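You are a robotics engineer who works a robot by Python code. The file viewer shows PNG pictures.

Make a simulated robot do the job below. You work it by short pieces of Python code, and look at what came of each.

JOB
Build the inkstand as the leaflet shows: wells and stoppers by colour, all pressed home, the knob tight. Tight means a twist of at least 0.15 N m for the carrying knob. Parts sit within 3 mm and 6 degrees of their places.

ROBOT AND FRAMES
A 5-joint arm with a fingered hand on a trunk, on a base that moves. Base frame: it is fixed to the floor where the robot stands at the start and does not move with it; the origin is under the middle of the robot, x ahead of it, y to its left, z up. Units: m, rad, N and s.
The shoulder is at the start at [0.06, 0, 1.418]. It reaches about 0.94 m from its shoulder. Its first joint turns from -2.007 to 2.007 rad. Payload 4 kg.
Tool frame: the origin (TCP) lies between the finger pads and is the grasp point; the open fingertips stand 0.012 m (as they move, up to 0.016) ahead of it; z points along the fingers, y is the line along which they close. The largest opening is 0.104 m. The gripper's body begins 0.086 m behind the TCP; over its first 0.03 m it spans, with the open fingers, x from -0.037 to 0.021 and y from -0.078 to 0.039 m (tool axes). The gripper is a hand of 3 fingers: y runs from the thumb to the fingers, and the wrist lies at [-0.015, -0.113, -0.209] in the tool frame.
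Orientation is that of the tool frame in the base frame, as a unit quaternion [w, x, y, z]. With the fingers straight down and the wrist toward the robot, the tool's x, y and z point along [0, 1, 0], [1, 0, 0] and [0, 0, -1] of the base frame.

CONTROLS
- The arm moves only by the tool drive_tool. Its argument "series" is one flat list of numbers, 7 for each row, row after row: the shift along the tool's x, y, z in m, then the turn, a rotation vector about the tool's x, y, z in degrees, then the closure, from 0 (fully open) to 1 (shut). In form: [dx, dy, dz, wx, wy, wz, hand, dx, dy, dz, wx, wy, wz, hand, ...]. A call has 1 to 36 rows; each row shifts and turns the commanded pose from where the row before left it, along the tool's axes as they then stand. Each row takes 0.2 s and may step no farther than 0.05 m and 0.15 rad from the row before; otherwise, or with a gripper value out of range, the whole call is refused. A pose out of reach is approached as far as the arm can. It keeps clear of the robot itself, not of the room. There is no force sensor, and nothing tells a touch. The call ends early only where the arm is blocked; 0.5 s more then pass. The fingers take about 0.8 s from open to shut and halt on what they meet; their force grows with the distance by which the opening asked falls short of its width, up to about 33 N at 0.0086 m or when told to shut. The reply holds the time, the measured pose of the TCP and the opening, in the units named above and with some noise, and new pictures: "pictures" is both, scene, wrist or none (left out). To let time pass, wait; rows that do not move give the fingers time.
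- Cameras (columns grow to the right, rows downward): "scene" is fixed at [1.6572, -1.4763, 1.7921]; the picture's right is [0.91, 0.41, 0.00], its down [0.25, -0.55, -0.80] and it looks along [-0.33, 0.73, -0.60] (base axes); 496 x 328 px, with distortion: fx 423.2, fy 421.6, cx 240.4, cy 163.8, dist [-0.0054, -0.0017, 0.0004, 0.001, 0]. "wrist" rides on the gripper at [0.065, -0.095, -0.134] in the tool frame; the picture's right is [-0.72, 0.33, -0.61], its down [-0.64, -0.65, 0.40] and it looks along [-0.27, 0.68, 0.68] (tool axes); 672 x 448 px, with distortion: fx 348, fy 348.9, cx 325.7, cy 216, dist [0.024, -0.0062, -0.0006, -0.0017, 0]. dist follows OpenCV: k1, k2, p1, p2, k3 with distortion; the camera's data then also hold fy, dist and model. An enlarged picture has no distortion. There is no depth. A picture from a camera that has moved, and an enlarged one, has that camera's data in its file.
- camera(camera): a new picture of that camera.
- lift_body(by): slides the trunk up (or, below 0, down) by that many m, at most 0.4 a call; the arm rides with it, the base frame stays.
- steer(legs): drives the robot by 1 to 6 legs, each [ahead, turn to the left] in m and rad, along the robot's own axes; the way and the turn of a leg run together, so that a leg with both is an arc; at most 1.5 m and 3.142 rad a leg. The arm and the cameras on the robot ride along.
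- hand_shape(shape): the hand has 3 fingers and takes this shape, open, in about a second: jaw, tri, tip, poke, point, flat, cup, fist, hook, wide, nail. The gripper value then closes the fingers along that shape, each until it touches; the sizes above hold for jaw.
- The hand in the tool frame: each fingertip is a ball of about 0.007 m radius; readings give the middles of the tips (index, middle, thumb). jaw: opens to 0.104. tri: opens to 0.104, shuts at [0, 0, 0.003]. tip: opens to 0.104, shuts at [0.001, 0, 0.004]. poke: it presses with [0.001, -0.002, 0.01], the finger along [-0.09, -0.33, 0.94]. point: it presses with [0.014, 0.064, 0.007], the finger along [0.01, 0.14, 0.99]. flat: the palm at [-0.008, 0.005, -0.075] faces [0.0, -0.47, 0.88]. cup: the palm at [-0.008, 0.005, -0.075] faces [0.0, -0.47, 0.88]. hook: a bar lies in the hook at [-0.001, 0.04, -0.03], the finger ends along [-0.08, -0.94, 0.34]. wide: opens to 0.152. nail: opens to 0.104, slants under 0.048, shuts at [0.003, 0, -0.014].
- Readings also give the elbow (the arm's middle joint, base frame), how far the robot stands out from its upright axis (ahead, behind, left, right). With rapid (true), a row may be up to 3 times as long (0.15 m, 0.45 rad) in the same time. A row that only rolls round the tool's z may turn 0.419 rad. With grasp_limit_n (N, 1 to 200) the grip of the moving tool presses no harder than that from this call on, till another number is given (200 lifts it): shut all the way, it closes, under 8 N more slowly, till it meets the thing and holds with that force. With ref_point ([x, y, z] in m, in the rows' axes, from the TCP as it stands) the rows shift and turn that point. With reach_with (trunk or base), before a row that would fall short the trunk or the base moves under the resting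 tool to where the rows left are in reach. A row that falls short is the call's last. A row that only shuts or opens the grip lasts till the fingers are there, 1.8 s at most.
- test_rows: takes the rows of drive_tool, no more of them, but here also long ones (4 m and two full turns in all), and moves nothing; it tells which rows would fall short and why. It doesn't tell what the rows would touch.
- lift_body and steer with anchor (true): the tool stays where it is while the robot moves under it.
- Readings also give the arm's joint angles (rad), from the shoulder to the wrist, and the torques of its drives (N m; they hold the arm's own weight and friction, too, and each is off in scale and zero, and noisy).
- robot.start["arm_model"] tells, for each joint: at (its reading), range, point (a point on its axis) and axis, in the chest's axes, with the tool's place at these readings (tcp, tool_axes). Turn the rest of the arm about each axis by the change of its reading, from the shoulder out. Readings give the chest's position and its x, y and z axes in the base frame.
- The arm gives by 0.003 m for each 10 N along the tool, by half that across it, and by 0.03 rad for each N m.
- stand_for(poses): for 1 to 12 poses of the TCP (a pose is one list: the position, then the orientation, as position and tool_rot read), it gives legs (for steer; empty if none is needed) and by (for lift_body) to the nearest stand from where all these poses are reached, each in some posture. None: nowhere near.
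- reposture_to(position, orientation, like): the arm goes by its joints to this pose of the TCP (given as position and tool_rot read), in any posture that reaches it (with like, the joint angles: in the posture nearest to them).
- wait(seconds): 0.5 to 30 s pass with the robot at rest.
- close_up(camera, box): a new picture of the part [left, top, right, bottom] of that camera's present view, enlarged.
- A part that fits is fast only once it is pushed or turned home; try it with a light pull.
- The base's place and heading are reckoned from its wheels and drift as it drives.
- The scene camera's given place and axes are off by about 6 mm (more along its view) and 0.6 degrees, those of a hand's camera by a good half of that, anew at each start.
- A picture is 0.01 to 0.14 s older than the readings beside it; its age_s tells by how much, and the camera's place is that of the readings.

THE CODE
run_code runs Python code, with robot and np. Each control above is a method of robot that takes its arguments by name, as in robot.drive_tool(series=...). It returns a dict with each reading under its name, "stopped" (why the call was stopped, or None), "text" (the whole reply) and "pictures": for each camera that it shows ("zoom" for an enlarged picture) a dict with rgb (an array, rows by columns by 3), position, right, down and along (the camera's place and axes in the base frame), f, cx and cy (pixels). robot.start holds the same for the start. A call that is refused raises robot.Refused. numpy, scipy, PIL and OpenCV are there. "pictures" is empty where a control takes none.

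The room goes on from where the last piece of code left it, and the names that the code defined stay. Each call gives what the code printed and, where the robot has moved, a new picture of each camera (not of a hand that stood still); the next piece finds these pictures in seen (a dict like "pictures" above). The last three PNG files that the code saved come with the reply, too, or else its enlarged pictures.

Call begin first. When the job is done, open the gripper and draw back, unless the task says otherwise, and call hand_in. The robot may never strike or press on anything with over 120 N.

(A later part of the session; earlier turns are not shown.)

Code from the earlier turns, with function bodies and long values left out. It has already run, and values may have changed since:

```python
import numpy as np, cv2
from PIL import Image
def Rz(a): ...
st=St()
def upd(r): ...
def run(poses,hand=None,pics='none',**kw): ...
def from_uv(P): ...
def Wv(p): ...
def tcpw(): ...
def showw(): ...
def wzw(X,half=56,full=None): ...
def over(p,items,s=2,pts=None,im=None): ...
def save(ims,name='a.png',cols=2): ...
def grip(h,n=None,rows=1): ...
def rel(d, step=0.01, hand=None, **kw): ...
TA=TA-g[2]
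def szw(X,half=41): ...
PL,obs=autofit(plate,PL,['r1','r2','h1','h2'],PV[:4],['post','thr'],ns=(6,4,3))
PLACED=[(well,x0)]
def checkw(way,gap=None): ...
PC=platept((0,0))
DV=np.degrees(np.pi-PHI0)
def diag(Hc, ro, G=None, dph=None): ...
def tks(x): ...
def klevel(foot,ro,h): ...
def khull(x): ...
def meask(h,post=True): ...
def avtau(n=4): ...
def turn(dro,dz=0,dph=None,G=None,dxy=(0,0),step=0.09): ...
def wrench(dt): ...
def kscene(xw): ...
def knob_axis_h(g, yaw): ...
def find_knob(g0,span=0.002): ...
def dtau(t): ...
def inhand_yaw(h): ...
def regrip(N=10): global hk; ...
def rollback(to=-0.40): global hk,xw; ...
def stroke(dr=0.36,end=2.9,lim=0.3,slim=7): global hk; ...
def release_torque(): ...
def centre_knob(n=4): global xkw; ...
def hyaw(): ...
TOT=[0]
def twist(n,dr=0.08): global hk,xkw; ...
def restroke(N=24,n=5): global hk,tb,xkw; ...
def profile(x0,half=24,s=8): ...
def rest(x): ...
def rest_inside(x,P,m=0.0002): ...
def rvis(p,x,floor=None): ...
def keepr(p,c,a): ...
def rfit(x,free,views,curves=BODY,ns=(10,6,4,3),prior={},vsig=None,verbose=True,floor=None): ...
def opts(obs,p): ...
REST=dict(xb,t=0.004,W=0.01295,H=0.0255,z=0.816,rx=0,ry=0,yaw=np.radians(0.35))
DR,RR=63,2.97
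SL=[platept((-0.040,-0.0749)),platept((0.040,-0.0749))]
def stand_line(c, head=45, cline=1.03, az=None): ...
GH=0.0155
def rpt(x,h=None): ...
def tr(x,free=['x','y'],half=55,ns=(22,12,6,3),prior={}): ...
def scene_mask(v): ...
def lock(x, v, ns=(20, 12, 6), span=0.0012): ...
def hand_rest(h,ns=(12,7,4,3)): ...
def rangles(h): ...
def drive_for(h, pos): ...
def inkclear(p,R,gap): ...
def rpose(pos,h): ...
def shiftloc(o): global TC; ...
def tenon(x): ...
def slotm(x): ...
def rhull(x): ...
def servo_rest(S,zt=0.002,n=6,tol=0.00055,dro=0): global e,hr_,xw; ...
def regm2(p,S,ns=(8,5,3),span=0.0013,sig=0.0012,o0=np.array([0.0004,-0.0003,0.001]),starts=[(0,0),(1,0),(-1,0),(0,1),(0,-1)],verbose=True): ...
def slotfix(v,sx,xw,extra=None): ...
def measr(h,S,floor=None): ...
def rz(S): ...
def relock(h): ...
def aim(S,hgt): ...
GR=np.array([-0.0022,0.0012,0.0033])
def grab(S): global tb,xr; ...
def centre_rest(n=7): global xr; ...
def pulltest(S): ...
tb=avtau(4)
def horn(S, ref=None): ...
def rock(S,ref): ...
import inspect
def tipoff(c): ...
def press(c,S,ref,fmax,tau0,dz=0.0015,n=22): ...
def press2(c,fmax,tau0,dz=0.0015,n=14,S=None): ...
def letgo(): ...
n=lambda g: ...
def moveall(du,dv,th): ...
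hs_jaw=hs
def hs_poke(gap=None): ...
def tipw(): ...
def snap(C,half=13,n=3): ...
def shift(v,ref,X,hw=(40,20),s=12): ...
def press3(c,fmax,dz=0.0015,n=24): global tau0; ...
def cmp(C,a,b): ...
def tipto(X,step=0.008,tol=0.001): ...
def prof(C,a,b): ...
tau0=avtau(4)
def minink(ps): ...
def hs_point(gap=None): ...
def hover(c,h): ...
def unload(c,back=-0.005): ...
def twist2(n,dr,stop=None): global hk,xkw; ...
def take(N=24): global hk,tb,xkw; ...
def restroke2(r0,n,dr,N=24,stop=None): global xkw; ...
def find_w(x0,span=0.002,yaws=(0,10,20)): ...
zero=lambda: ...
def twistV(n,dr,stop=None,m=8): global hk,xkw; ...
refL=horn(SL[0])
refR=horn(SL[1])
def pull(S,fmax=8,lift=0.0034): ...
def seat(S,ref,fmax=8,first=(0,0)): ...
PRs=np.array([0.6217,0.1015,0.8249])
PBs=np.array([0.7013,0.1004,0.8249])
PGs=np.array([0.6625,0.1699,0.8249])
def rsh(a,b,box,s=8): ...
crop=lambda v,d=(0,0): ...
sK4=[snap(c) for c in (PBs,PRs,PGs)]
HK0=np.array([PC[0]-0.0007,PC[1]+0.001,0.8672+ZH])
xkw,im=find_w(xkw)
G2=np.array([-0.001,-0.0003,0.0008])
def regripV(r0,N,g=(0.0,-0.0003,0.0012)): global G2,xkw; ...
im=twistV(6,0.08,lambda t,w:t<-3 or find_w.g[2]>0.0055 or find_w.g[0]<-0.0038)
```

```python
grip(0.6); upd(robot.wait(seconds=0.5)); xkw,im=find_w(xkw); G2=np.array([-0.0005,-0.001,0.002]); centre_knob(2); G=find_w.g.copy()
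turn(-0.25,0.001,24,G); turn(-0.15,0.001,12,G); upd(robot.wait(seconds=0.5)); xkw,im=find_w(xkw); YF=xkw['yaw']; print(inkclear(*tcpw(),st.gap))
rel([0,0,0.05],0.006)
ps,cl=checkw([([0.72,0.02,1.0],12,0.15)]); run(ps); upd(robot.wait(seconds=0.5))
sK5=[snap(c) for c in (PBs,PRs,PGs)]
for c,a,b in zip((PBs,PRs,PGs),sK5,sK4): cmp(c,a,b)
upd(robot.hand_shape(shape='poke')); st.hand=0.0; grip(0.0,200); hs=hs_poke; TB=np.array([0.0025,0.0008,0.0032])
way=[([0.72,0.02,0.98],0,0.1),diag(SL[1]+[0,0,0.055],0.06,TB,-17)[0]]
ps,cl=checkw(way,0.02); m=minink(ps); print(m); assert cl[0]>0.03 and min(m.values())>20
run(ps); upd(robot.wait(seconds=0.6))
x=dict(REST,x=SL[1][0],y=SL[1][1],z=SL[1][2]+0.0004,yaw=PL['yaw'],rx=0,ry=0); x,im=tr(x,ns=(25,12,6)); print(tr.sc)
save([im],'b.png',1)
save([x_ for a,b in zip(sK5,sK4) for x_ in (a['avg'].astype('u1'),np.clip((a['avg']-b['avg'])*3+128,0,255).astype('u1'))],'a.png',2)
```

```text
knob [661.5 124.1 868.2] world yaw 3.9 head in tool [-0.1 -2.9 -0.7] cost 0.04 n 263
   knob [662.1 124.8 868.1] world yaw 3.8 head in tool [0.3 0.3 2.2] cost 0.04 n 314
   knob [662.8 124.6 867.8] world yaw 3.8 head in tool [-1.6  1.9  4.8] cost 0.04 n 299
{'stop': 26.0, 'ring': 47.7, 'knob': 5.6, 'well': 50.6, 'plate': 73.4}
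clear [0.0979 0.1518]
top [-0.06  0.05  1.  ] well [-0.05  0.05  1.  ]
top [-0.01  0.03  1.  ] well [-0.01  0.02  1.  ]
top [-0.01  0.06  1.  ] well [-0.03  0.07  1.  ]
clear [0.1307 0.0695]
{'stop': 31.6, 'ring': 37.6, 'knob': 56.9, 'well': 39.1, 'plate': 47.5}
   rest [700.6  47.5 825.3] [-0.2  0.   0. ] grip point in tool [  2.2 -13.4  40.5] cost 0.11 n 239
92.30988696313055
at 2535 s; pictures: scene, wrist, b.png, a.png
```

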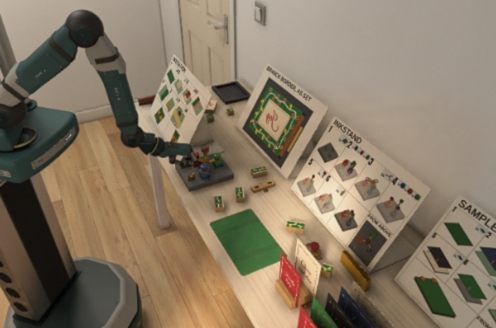

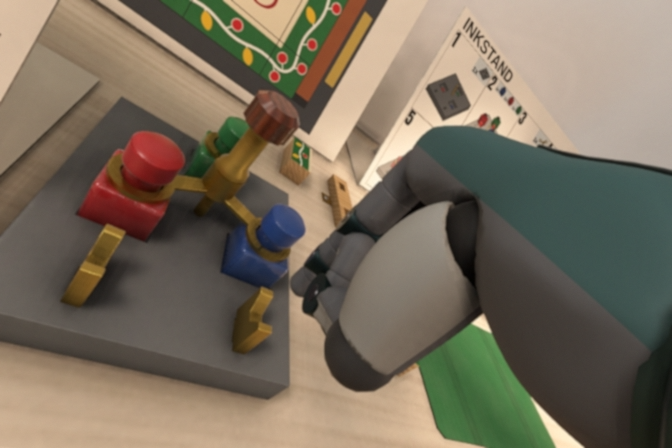

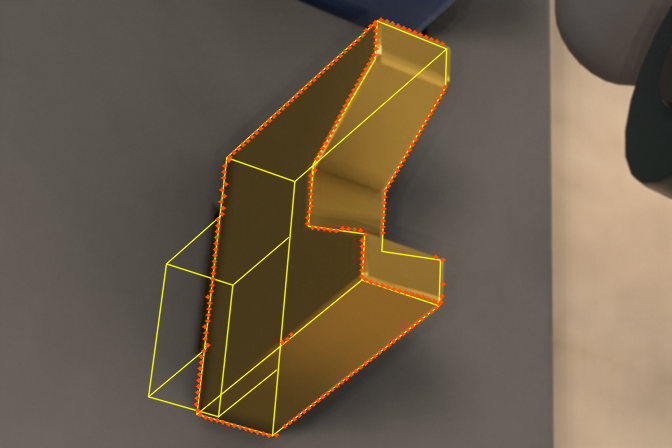

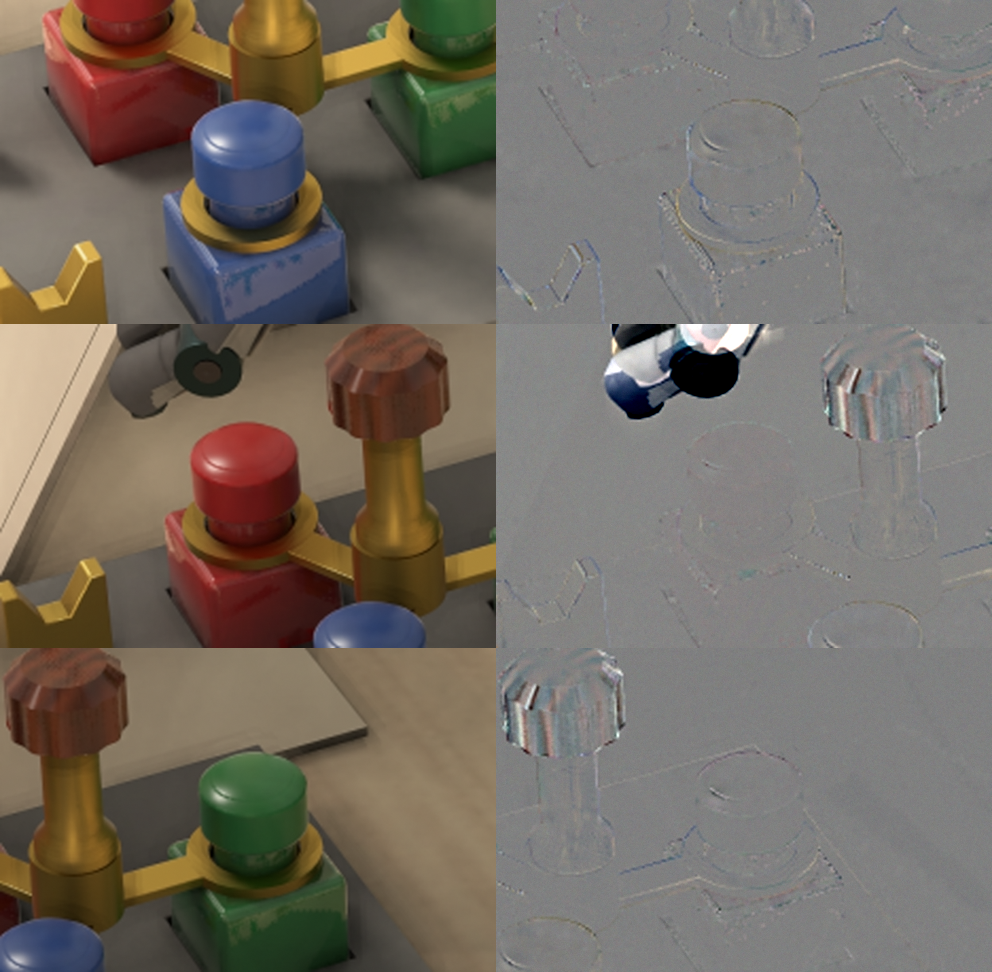

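```python
def pressrest(S,x,fmax=24):
    global tau0
    for h in (0.014,0.005):
        for k in range(3):
            c=np.array([x['x'],x['y'],0.8485]); e=c+[0,0,h]-tipw()
            if k and np.hypot(e[0],e[1])<0.001: break
            rel(e*(1 if np.linalg.norm(e)>0.004 else 0.7),0.006); upd(robot.wait(seconds=0.5))
            if h>0.01: x,_=tr(x); assert tr.sc>30
    print('tip',((tipw()-c)*1000).round(1)); tau0=avtau(4); w=np.zeros(3); on=False
    for i in range(26):
        e=tipw()-c; on=on or w[2]>2.5
        lat=np.clip(w[:2]*0.0001,-0.0008,0.0008) if on else np.clip(-0.4*e[:2],-0.0006,0.0006)
        rel([lat[0],lat[1],-0.0015]); w=wrench(avtau(3)-tau0); rr=np.linalg.norm((st.p-st.cp-0.06*st.cR[:,0])[:2]); F=(st.tau[1]-tau0[1])/rr
        e=tipw()-c; print(i,'tip',(e*1000).round(1),'F1 %.1f'%F,'w',w[:3].round(1),(st.tips[0]*1000).round(1))
        if w[2]>fmax or F>fmax+5 or st.r['stopped'] or np.hypot(w[0],w[1])>11 or np.linalg.norm(e)>0.009: break
    a=szw(S+[0,0,0.02],13)['rgb']
    for i in range(9):
        rel([0,0,0.004],0.004); w=wrench(avtau(2)-tau0); e=tipw()-c; print((e*1000).round(1),w[:3].round(1))
        if e[2]>0.009: break
    rel([0,-0.003,0.035],0.01); upd(robot.wait(seconds=0.5)); return a
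SLs=[np.array([0.6208,0.0496,0.8249]),np.array([0.7008,0.0485,0.8249])]
print('before',horn(SLs[0],refL),horn(SLs[1],refR))
a=pressrest(SL[1],x); print('after',horn(SLs[0],refL),horn(SLs[1],refR))
save([a,szw(SL[1]+[0,0,0.02],13)['rgb']],'a.png',2)
```

```text
before [-1.09  5.61  0.3 ] [0.39 0.86 1.  ]
   rest [700.   47.6 825.3] [-0.2  0.   0. ] grip point in tool [ 2.1 -5.5 24.9] cost 0.10 n 234
tip [-0.2 -0.   4.3]
0 tip [-0.2  0.1  4.8] F1 -1.0 w [-0.3  0.   0.2] [2.7 1.5 2.8]
1 tip [-0.5 -0.4  1.9] F1 -1.3 w [ 0.2  1.5 -0.6] [2.4 0.8 2.9]
2 tip [ 0.2 -0.9  1.5] F1 1.0 w [0.  0.8 1.3] [2.4 0.8 2.9]
3 tip [-1.3 -1.   0.1] F1 2.6 w [1.1 1.7 1.8] [2.4 0.8 2.9]
4 tip [0.4 1.1 0.2] F1 4.6 w [1.7 2.7 4. ] [1.6 1.8 3.1]
5 tip [ 0.9  1.  -1.5] F1 7.5 w [-1.1  1.5  7.5] [ 2.3 -0.1  3. ]
6 tip [ 0.9  3.  -0.8] F1 10.1 w [ 1.6 -0.5 10.9] [ 1.6 -1.3  2.4]
7 tip [ 2.5  4.4 -1.7] F1 14.8 w [ 1.3  5.9 10.1] [ 2.9 -3.7  0.7]
8 tip [ 3.4  5.1 -2.4] F1 19.2 w [ 1.  12.2 12.7] [ 3.1 -4.7  0.6]
[ 3.6  5.3 -2.4] [ 2.  11.7  4.9]
[1.7 4.3 0.1] [ 1.4  9.5 -1.8]
[1.8 5.5 1.3] [ 1.8  7.1 -1.5]
[1.9 3.1 6.2] [0.7 3.5 1.8]
[ 1.9  2.1 10.7] [ 0.  -0.7 -0.5]
after [-1.45  6.33  0.5 ] [0.36 0.85 1.  ]
at 2559 s; pictures: scene, wrist, a.png
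```

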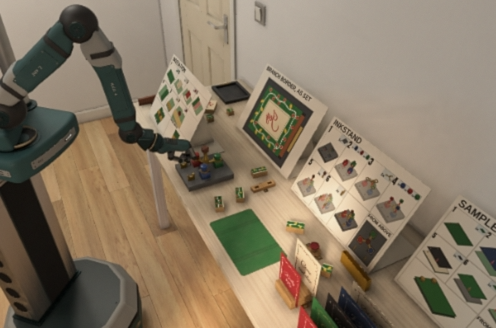

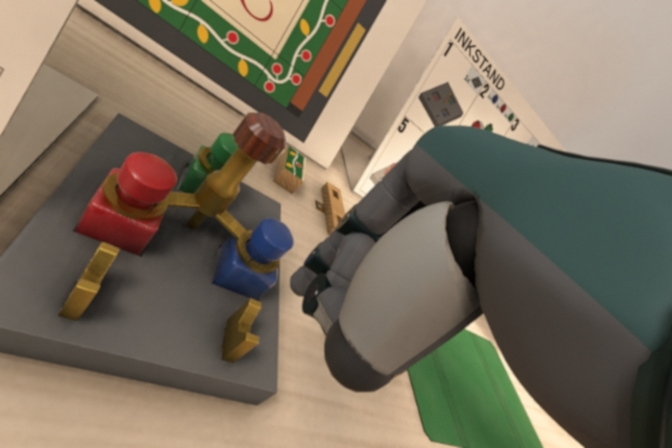

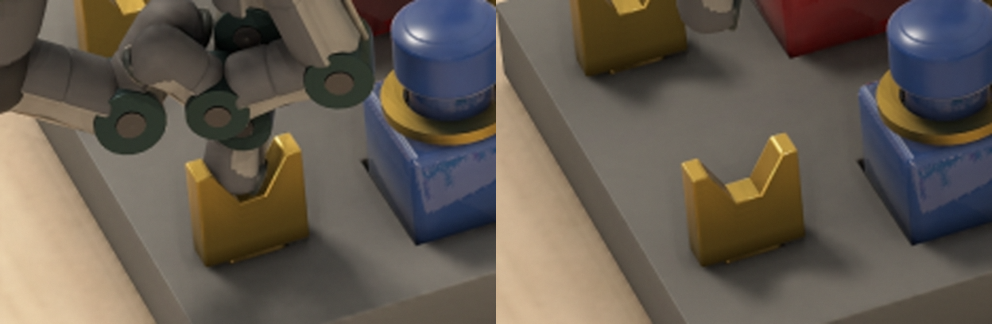

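```python
ps,cl=checkw([([0.72,0.02,0.98],0,0.1),([0.72,0.02,1.0],12,0.15)],0.02); m=minink(ps); print(m); assert min(m.values())>20; run(ps)
upd(robot.hand_shape(shape='jaw')); st.hand=0.0; hs=hs_jaw; grip(0.72,7); upd(robot.wait(seconds=0.5)); print(st.gap)
way=[([0.74,0.0,1.0],30,1.0),([0.74,-0.02,1.0],37,2.2),([0.72,-0.02,1.0],55,RR),([0.68,0.0,0.95],58,RR)]
ps,cl=checkw(way); o=from_uv([0,0,0])[0]; m=min(min(inkclear(Rz(-TA)@(p-o),Rz(-TA)@R,st.gap).values()) for p,R in ps); print(m); assert cl[0]>0.03 and m>20
run(ps); upd(robot.wait(seconds=0.5))
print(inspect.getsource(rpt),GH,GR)
x=dict(REST,x=SL[1][0],y=SL[1][1],z=SL[1][2]+0.0004,yaw=PL['yaw'],rx=0,ry=0)
for d in (65,60,56,52,48):
    for dz in (0,0.002):
        wy,R,q=diag(rpt(x)+[0,0,dz],RR,GR,d); print(d,dz,R[:,2].round(2),inkclear(wy[0],R,st.gap),min(inkclear(wy[0]+[0,0,h],R,st.gap)['stop'] for h in np.arange(0,0.04,0.003)))
print('now',horn(SLs[0],refL),horn(SLs[1],refR))
```

```text
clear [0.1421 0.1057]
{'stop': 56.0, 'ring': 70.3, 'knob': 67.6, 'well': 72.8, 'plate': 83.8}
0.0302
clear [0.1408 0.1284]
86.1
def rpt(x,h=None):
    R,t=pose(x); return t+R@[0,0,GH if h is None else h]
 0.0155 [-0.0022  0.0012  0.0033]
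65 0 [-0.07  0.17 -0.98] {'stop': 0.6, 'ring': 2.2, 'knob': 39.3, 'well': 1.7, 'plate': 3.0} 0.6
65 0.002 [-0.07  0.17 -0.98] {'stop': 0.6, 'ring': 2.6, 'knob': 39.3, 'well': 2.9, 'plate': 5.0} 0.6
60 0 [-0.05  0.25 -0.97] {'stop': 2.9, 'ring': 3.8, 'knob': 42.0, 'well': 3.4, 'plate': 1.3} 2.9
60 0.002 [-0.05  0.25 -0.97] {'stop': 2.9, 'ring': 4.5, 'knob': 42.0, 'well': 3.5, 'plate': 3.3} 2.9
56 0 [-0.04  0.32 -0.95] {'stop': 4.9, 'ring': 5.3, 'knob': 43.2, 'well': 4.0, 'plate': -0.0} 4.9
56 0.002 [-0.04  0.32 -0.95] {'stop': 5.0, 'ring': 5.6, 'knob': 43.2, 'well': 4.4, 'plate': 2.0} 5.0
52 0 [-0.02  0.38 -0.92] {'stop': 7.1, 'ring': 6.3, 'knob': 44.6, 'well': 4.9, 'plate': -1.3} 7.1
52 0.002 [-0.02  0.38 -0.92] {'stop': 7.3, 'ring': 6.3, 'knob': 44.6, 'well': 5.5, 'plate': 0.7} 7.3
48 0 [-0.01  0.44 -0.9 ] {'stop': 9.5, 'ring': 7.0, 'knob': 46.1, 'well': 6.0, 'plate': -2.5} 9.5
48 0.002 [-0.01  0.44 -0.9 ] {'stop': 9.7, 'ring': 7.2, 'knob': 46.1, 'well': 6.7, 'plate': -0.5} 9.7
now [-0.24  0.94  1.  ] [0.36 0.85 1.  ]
at 2573 s; pictures: scene, wrist, 5745_zoom.png, 5746_zoom.png, 5747_zoom.png
```

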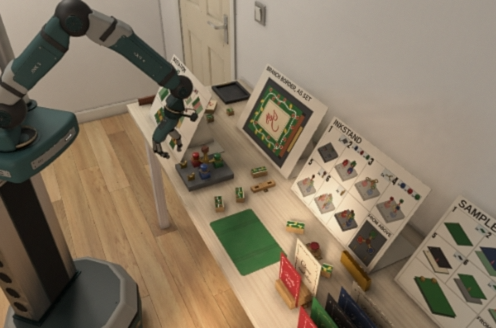

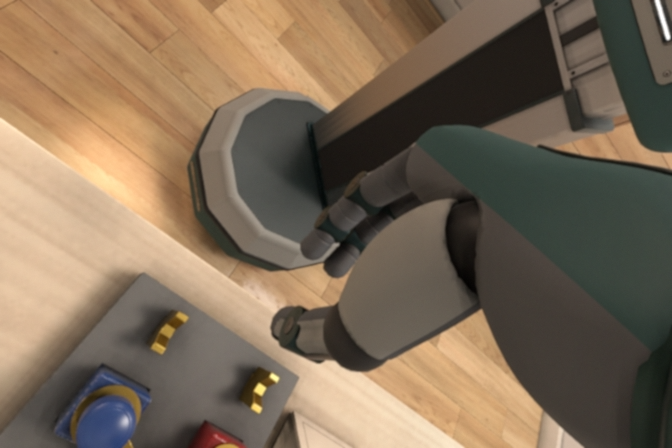

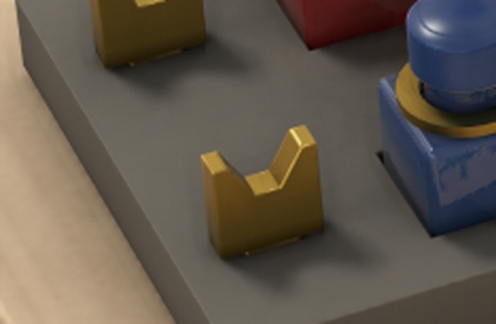

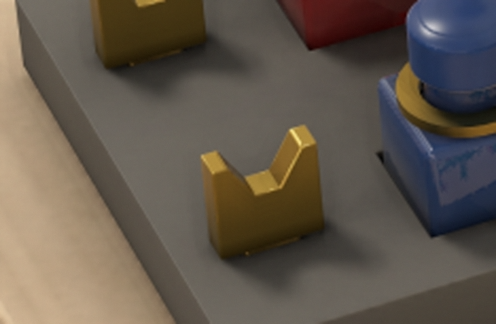

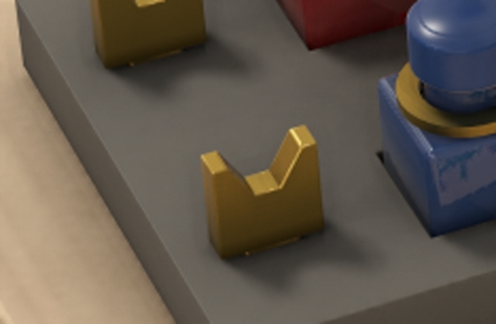

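```python
DRT=59; GH=0.0165; sK6=[snap(c) for c in (PBs,PRs,PGs)]
grab(SL[1]); print(horn(SLs[1],refR)); a=szw(SL[1]+[0,0.01,0.025],13)['rgb']
refP=pull(SLs[1],lift=0.003)
save([a,szw(SL[1]+[0,0.01,0.025],13)['rgb']],'a.png',1)
```

```text
yaw y 265.6 {'stop': 3.4, 'ring': 4.5, 'knob': 42.3, 'well': 3.6, 'plate': 2.0}
clear [0.1259 0.0559]
   rest [702.   49.1 825.3] [-0.2  0.   0. ] grip point in tool [-1.8  5.  36.9] cost 0.12 n 191
   rest [701.3  49.3 825.3] [-0.2  0.   0. ] grip point in tool [-1.6  5.  19.1] cost 0.13 n 184
   rest [702.6  50.4 825.3] [-0.2  0.   0. ] grip point in tool [-0.   2.6 10.8] cost 0.12 n 192
   rest [700.9  49.5 825.3] [-0.2  0.   0. ] grip point in tool [-4.   2.3  5.9] cost 0.12 n 173
   rest [701.   49.1 825.3] [-0.2  0.   0. ] grip point in tool [-3.9  0.2  4. ] cost 0.10 n 156
   rest [701.9  50.7 825.3] [-0.2  0.   0. ] grip point in tool [-0.6  0.   4.4] cost 0.12 n 172
   rest [701.5  48.6 825.3] [-0.2  0.   0. ] grip point in tool [-1.3  3.5  1.4] cost 0.12 n 202
0.0232 [ 4.1 -1.2  0.  -0.   0.   0.1]
[0.06 1.13 0.96]
F [ 0.3  0.2 -2.3] dz 0.4 0.0226 [0.   0.02 1.  ]
F [-0.6  0.8 -4.4] dz 2.7 0.0229 [0.   0.02 1.  ]
F [ 0.2  0.5 -4.5] dz 2.7 0.0228 [0.01 0.02 1.  ]
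F [0.6 0.9 0.3] dz 3.9 0.0221 [-1.39 -2.15  0.99]
F [ 0.   0.6 -0.9] dz 5.4 0.0221 [-1.24 -2.74  0.98]
at 2594 s; pictures: scene, wrist, a.png
```

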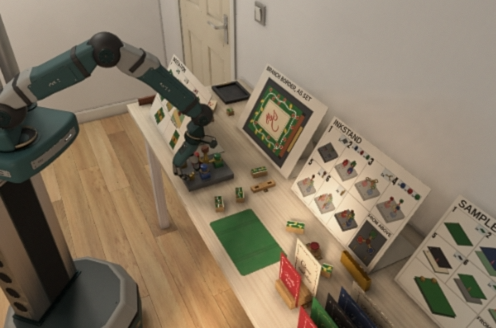

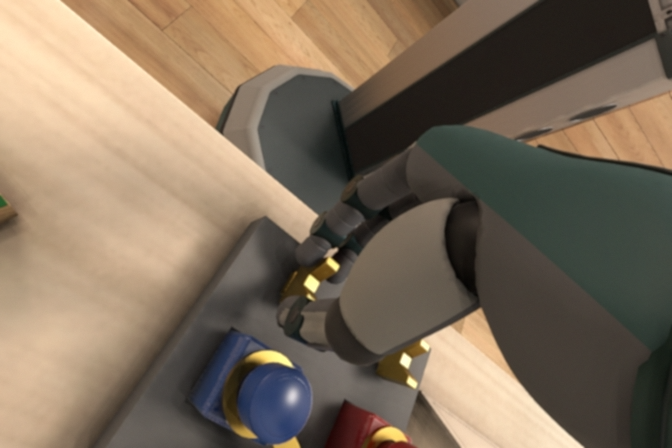

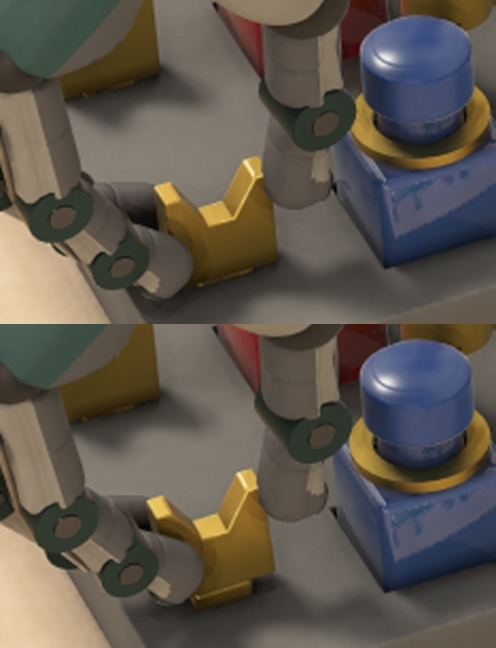

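```python
h=seat(SLs[1],refP,first=(0,0.0003)); assert np.abs(h[:2]).max()<0.9
grip(0.80,7); rel([0,-0.0012,0]); grip(0.745,7); print('gap',st.gap, wrench(avtau(3)-tb)[:3].round(1),inkclear(*tcpw(),st.gap))
for i in range(3): rel([0,-0.0006,0.004],0.004); print(wrench(avtau(2)-tb)[:3].round(1))
rel([0,-0.006,0.025],0.005)
ps,cl=checkw([([0.67,0.0,0.95],70,RR)]); run(ps); upd(robot.wait(seconds=0.5))
hl,hr=horn(SLs[0],refL),horn(SLs[1],refR); print('left',hl,'right',hr)
sK7=[snap(c) for c in (PBs,PRs,PGs)]
for c,a,b in zip((PBs,PRs,PGs),sK7,sK6): cmp(c,a,b)
save([x for a,b in zip(sK7,sK6) for x in (a['avg'].astype('u1'),np.clip((a['avg']-b['avg'])*3+128,0,255).astype('u1'))],'a.png',2)
```

```text
F [ 0.5  0.2 -0.1] z 849.1 0.0221 [-1.2  -2.61  0.99] 6.6
F [ 0.7 -0.5  0.3] z 848.2 0.0221 [-0.73 -1.35  0.99] 5.8
F [ 0.6 -0.6  0.6] z 846.3 0.0222 [-0.77 -0.77  0.99] 3.9
F [-1.3  0.9  1.5] z 845.9 0.0222 [-0.6  -0.    0.99] 3.5
F [0.2 1.  3.7] z 845.6 0.0198 [-0.25  0.19  1.  ] 3.2
gap 0.0286 [-0.8  0.3  0. ] {'stop': 4.0, 'ring': 4.6, 'knob': 42.9, 'well': 4.1, 'plate': 1.0}
[-0.6  0.5 -0.1]
[0.9 0.4 0.9]
[0.8 0.5 0.9]
clear [0.1266 0.0843]
left [-0.24  0.94  1.  ] right [0.63 0.94 1.  ]
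top [-0.  0.  1.] well [ 0. -0.  1.]
top [0. 0. 1.] well [-0.01 -0.01  1.  ]
top [0. 0. 1.] well [-0.  0.  1.]
at 2608 s; pictures: scene, wrist, a.png
```

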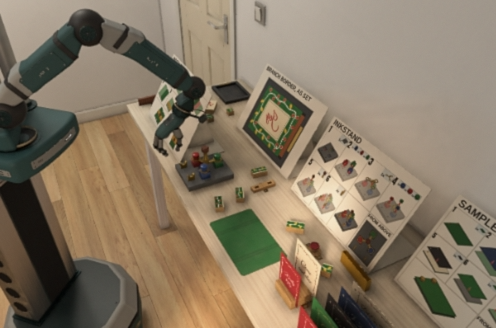

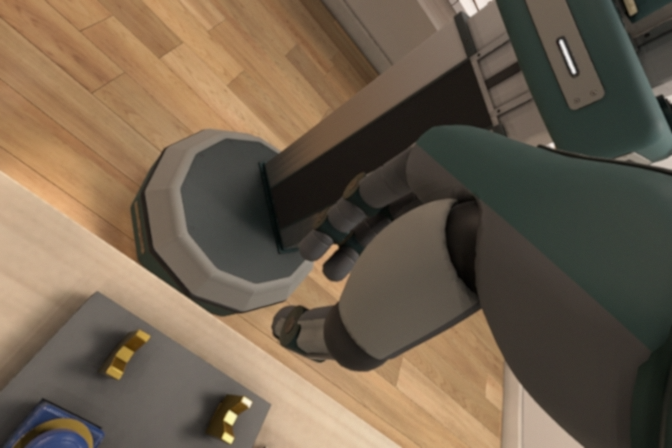

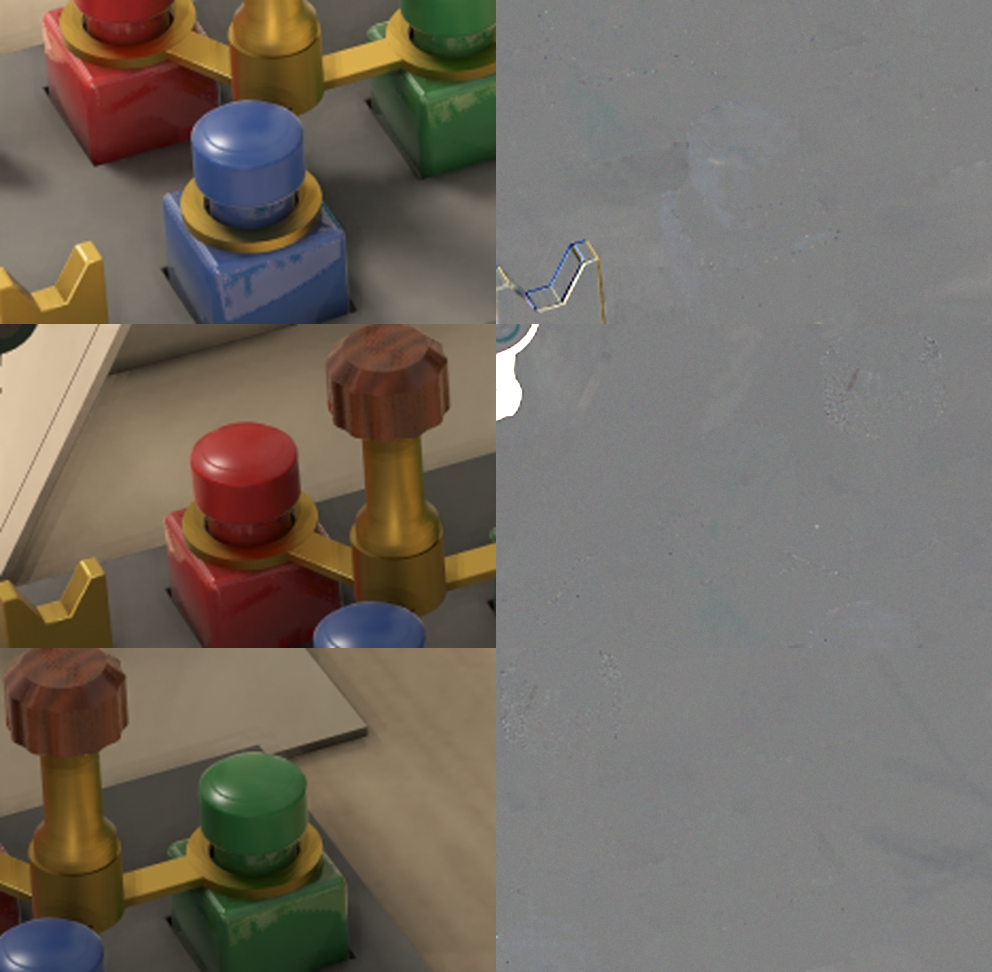

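```python
upd(robot.hand_shape(shape='poke')); st.hand=0.0; grip(0.0,200); hs=hs_poke
def finalpress(S,fmax=15):
    global tau0
    c,im=aim(S,0.008); print(inkclear(*tcpw(),0))
    for k in range(3):
        e=tipoff(c)
        if np.hypot(e[0],e[1])<0.0009: break
        rel([-e[0]*0.8,-e[1]*0.8,-0.0012]); upd(robot.wait(seconds=0.5))
    tau0=avtau(4); on=False; w=np.zeros(3)
    for i in range(22):
        e=tipoff(c); on=on or w[2]>2.5; lat=np.zeros(2) if on else np.clip(-0.4*e[:2],-0.0006,0.0006)
        rel([lat[0],lat[1],-0.0015]); w=wrench(avtau(3)-tau0); rr=np.linalg.norm((st.p-st.cp-0.06*st.cR[:,0])[:2]); F=(st.tau[1]-tau0[1])/rr
        print(i,'tip',(tipoff(c)*1000).round(1),'F1 %.1f'%F,'w',w[:3].round(1),inkclear(*tcpw(),0)['stop'])
        if w[2]>fmax or F>fmax+5 or st.r['stopped'] or np.hypot(w[0],w[1])>9 or tipoff(c)[2]<-0.008: break
    a=szw(S+[0,0.01,0.025],13)['rgb']
    for i in range(8):
        rel([0,0,0.004],0.004); print((tipoff(c)*1000).round(1),wrench(avtau(2)-tau0)[:3].round(1))
        if tipoff(c)[2]>0.008: break
    rel([0,-0.008,0.035],0.008); ps,cl=checkw([([0.67,0.0,0.95],70,RR)],0.02); run(ps); upd(robot.wait(seconds=0.5))
    print('left',horn(SLs[0],refL),'right',horn(SLs[1],refR)); return a
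a=finalpress(SL[1])
save([a,szw(SL[1]+[0,0.01,0.025],13)['rgb']],'a.png',2)
```

```text
clear [0.1135 0.069 ]
   rest [701.8  51.3 825.3] [-0.2  0.   0. ] grip point in tool [ 4.2 -3.6 42. ] cost 0.14 n 215
tip - notch mm [-0.   1.9  6.7] (np.float64(0.10628714695033753), 42, np.float64(0.047512831894671925))
{'stop': 8.7, 'ring': 24.6, 'knob': 28.5, 'well': 24.8, 'plate': 24.1}
0 tip [-1.6  0.3  1. ] F1 0.4 w [-0.5 -0.1 -0.1] 7.4
1 tip [0.9 0.9 0.8] F1 -1.1 w [ 0.1 -0.1 -0.1] 7.1
2 tip [-0.  -0.4 -1. ] F1 1.1 w [0.6 0.3 0.3] 6.5
3 tip [-0.3 -0.6 -1.2] F1 1.4 w [0.2 0.1 1. ] 6.4
4 tip [ 0.6  1.1 -1.3] F1 6.0 w [ 0.8 -0.5  5.5] 5.4
5 tip [-0.3  1.  -2.2] F1 8.7 w [-2.3  0.8  8.6] 4.6
6 tip [-0.3  0.8 -2.3] F1 13.4 w [-3.  -0.1 14.5] 4.7
7 tip [-1.1  1.3 -0.5] F1 16.2 w [ 2.4 -0.5 15.9] 5.7
[-0.6  2.  -1.5] [0.9 4.6 5.5]
[-0.8  2.5  0.4] [ 0.5  5.1 -0.3]
[-0.9 -0.8  4.8] [-0.   0.2  0.5]
[-1.1 -0.1  7. ] [ 0.2 -0.4 -0.7]
[-1.   1.5 11.8] [-0.2 -0.1  0. ]
clear [0.1213 0.1034]
left [-0.24  0.93  1.  ] right [0.36 0.85 1.  ]
at 2636 s; pictures: scene, wrist, a.png
```

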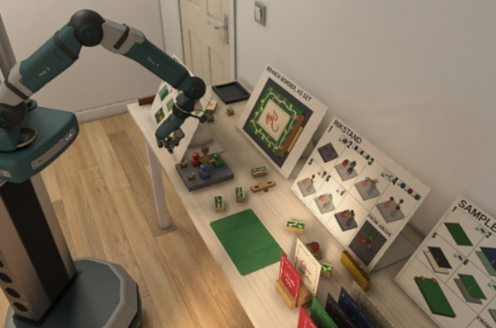

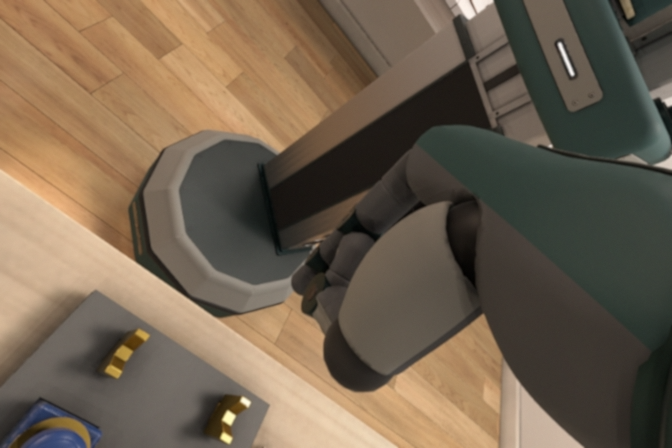

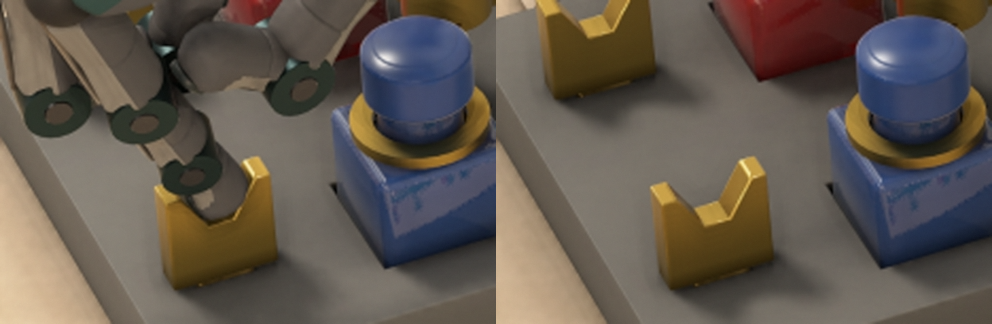

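```python
a=finalpress(SL[0])
sK8=[snap(c) for c in (PBs,PRs,PGs)]
for c,a_,b in zip((PBs,PRs,PGs),sK8,sK7): cmp(c,a_,b)
save([a,szw(SL[0]+[0,0.01,0.025],13)['rgb']],'b.png',2)
save([x for a_,b in zip(sK8,sK7) for x in (a_['avg'].astype('u1'),np.clip((a_['avg']-b['avg'])*3+128,0,255).astype('u1'))],'a.png',2)
```

```text
clear [0.0384 0.069 ]
   rest [622.1  51.  825.3] [-0.2  0.   0. ] grip point in tool [ 6.7  1.3 39.9] cost 0.16 n 191
tip - notch mm [ 1.2 -0.5  9.5] (np.float64(0.030469201794367365), 50, np.float64(0.04933672095620101))
{'stop': 12.2, 'ring': 28.1, 'knob': 24.9, 'well': 28.4, 'plate': 26.9}
0 tip [0.3 1.  7. ] F1 -0.1 w [0.6 0.1 0.5] 9.5
1 tip [-0.1 -0.3  5.3] F1 0.1 w [0.3 0.2 0.4] 9.7
2 tip [-0.3  0.   4.1] F1 -0.6 w [ 0.5 -0.   0.1] 8.8
3 tip [-0.   0.5  0.2] F1 1.2 w [0.3 0.2 0.9] 6.7
4 tip [0.  0.5 0.8] F1 -0.0 w [ 0.6  0.  -0.2] 7.1
5 tip [ 0.2 -0.8 -1.5] F1 0.5 w [0.5 0.3 0.5] 6.3
6 tip [-0.7  1.4 -2.4] F1 5.1 w [2.6 0.6 3.4] 4.2
7 tip [ 0.1 -0.  -3.5] F1 7.6 w [1.2 1.2 7.2] 4.5
8 tip [ 0.7  1.6 -2.1] F1 13.2 w [ 6.9  2.4 11.3] 4.4
9 tip [-0.3  0.4 -0.7] F1 16.1 w [ 8.   2.4 15.5] 6.2
[-0.9  1.4 -1.2] [4.6 5.  6.3]
[-0.3  1.2  0.7] [-0.6  0.7  0.8]
[-0.3  0.8  4. ] [-0.2  0.3  0.2]
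[-1.9  1.3  7.8] [0.2 0.4 0.2]
[-0.7 -0.6 13.4] [-0.2  0.   0.3]
clear [0.0787 0.1036]
left [-0.31  1.01  1.  ] right [0.34 0.96 1.  ]
top [-0.03 -0.    1.  ] well [-0.02  0.01  1.  ]
top [-0.  0.  1.] well [-0.01  0.    1.  ]
top [-0.01  0.    1.  ] well [-0.    0.01  1.  ]
at 2662 s; pictures: scene, wrist, b.png, a.png
```

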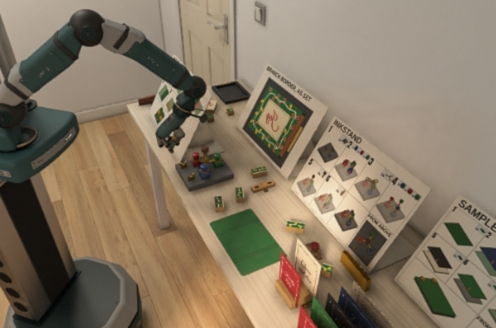

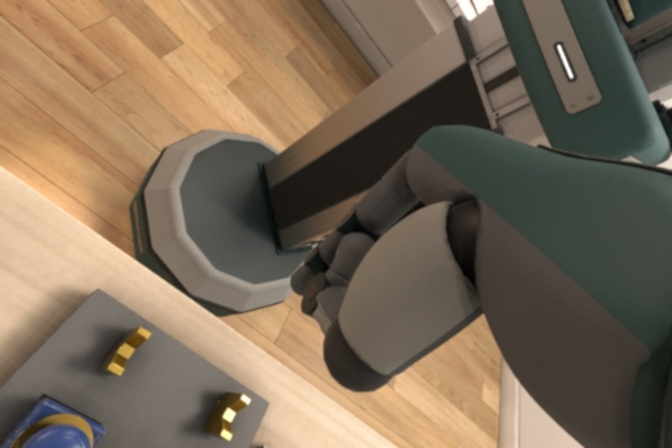

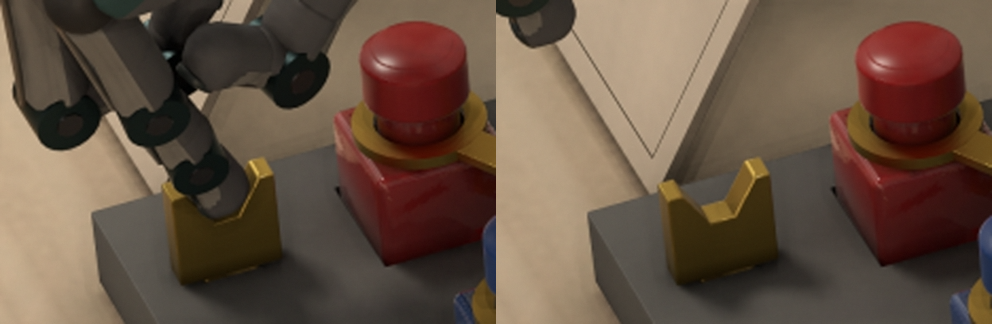

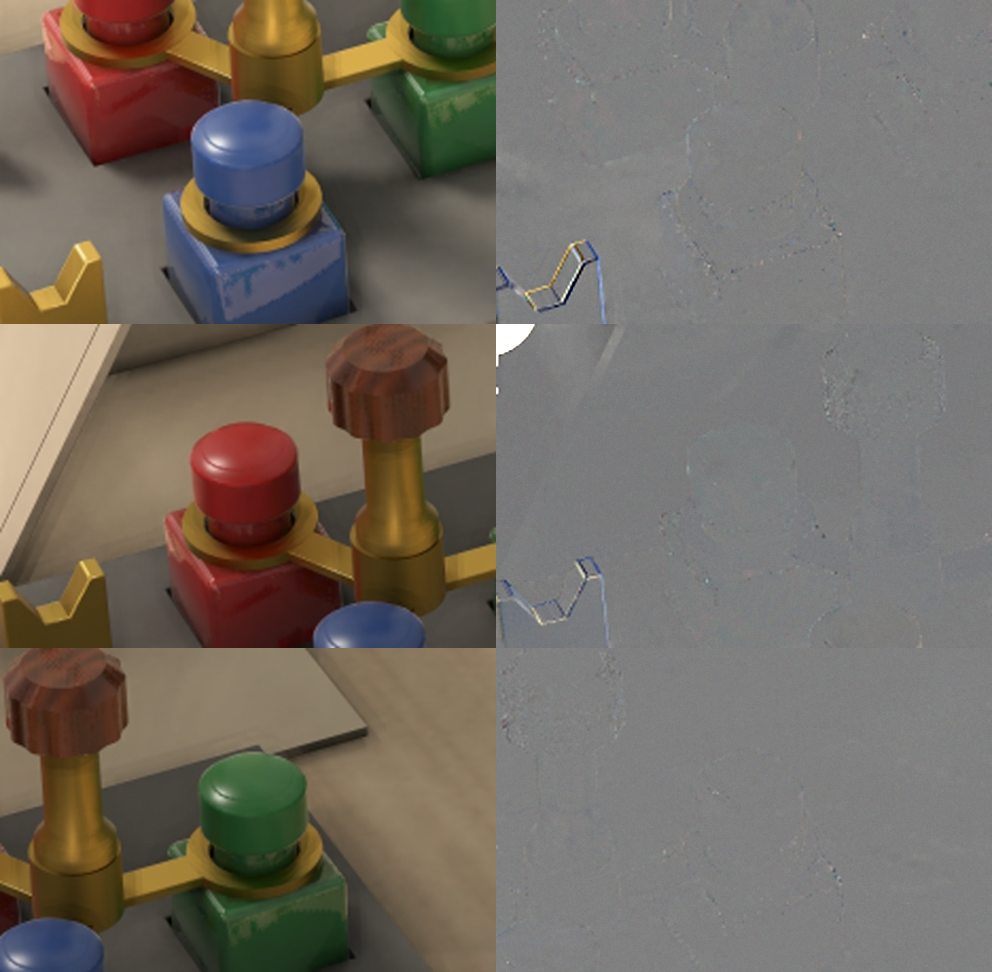

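```python
def ecc(g,ref,box,mode=cv2.MOTION_TRANSLATION,init=(0,4)):
    l,t,r,b=box; M=np.array([[1,0,l+init[0]],[0,1,t+init[1]]],'f4')
    cc,M=cv2.findTransformECC(np.ascontiguousarray(ref[t:b,l:r]),g,M,mode,(3,200,1e-7),None,3); c=M@[(r-l)/2,(b-t)/2,1]-[(l+r)/2,(t+b)/2]
    return c,cc,M
gL=np.mean([horn(SLs[0]) for _ in range(2)],0).astype('f4'); gR=np.mean([horn(SLs[1]) for _ in range(2)],0).astype('f4')
v=szw(SLs[0]+[0,0,0.018],13); sc=v['f']/np.linalg.norm(SLs[0]-v['position'])/1000; print(sc)
n_=lambda g:np.repeat(np.clip(g*2+100,0,255).astype('u1')[...,None],3,2)
BL_=dict(rest=(185,105,325,255),corner=(112,160,160,260),other=(385,296,440,322)); BR_=dict(rest=(180,105,325,260),other=(70,5,205,62))
for nm,g,ref,B in (('L',gL,refL,BL_),('R',gR,refR,BR_)):
    for k,b in B.items():
        try: c,cc,M=ecc(g,ref.astype('f4'),b); print(nm,k,(c/sc).round(3),round(cc,4))
        except Exception as e: print(nm,k,'fail')
out=[]
for g,ref,B in ((gL,refL,BL_),(gR,refR,BR_)):
    c,cc,M=ecc(g,ref.astype('f4'),B['rest']); w=cv2.warpAffine(g,np.array([[1,0,-c[0]],[0,1,-c[1]]],float),g.shape[::-1],flags=cv2.INTER_CUBIC)
    a=n_(ref).copy()
    for b in B.values(): cv2.rectangle(a,b[:2],b[2:],(255,0,0),1)
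    out+=[a,np.repeat(np.clip((w-ref)*8+128,0,255).astype('u1')[...,None],3,2)]
save([cv2.resize(o,None,fx=1.4,fy=1.4) for o in out],'a.png',2)
```

```text
4.082139042386777
L rest [-0.369  1.012] 0.9981
L corner [-0.679  1.147] 0.9994
L other [0.427 0.909] 0.9975
R rest [0.351 0.881] 0.9992
R other [-0.372  1.047] 0.9981
at 2662 s; pictures: a.png
```

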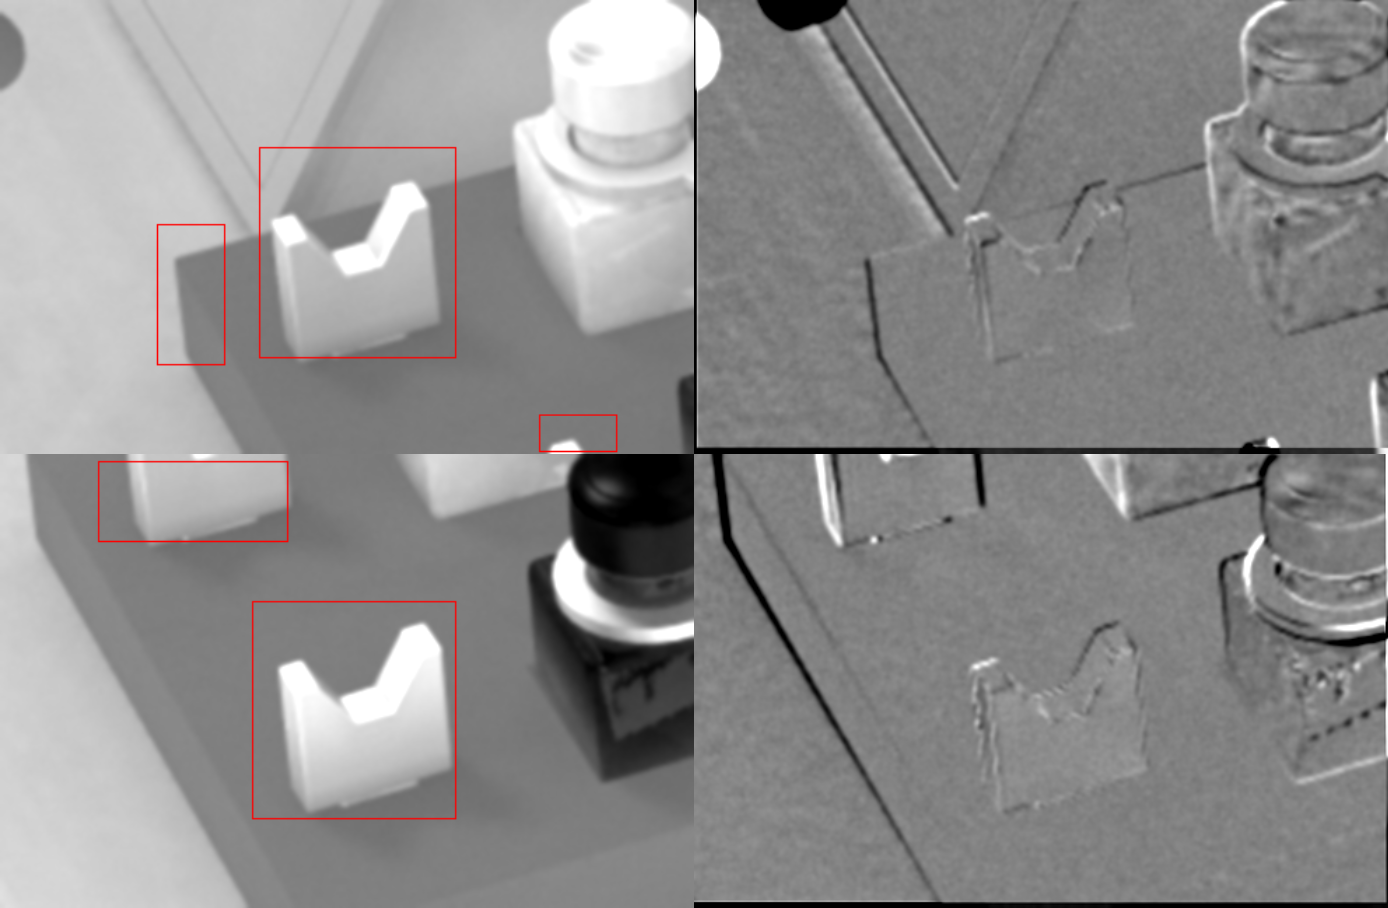

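```python
way=[([0.72,-0.02,1.0],55,RR),([0.74,-0.02,1.02],37,2.2),([0.75,0.0,1.03],30,1.0),([0.74,0.04,1.03],20,0.3)]
ps,cl=checkw(way,0.02); m=minink(ps); print(m); assert cl[0]>0.03 and min(m.values())>20
run(ps); upd(robot.hand_shape(shape='jaw')); st.hand=0.0; hs=hs_jaw; grip(0.0,200); upd(robot.wait(seconds=1.0)); print(st.gap)
top=wzw(PC+[0,-0.01,0.03],150)['rgb']
vw=Wv(wzw(PC+[0,-0.01,0.03],150)); vw['off']=np.zeros(3)
save([top,over(vw,PLACED,1)],'a.png',1)
ps,cl=checkw([([0.76,-0.03,1.08],25,0.1)]); assert cl[0]>0.03; run(ps)
r=upd(robot.lift_body(by=0.2)); print(r['stopped']); upd(robot.wait(seconds=2.0)); showw()
sK9=[snap(c) for c in (PBs,PRs,PGs)]
for c,a_,b in zip((PBs,PRs,PGs),sK9,sK8): cmp(c,a_,b)
print('left',horn(SLs[0],refL),'right',horn(SLs[1],refR))
z=szw(PC+[0,-0.01,0.03],32)['rgb']; Image.fromarray(z).resize((992,656),Image.LANCZOS).save('b.png')
s0=robot.start['pictures']['scene']['rgb']; s1=robot.camera(camera='scene')['pictures']['scene']['rgb']
save([cv2.resize(s,None,fx=2,fy=2,interpolation=cv2.INTER_CUBIC) for s in (s0,s1)],'c.png',1)
```

```text
clear [0.16   0.1496]
{'stop': 119.7, 'ring': 133.3, 'knob': 108.9, 'well': 134.6, 'plate': 127.7}
0.101
clear [0.21   0.2059]
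None
tcp [ 0.7615 -0.0289  1.2801] yaw_y 60.33 z [-0.2263 -0.3532 -0.9078] q [-0.332  0.279  1.932  0.719  0.094] gap 0.101 tau [ -0.47 -13.72  -9.19  -0.36   0.01] chest z 1.3835
top [-0.  0.  1.] well [0.   0.01 1.  ]
top [-0.    0.01  1.  ] well [0. 0. 1.]
top [0.   0.01 1.  ] well [-0.02  0.01  1.  ]
left [-0.31  1.01  1.  ] right [0.34 0.97 1.  ]
at 2680 s; pictures: scene, wrist, a.png, b.png, c.png
```

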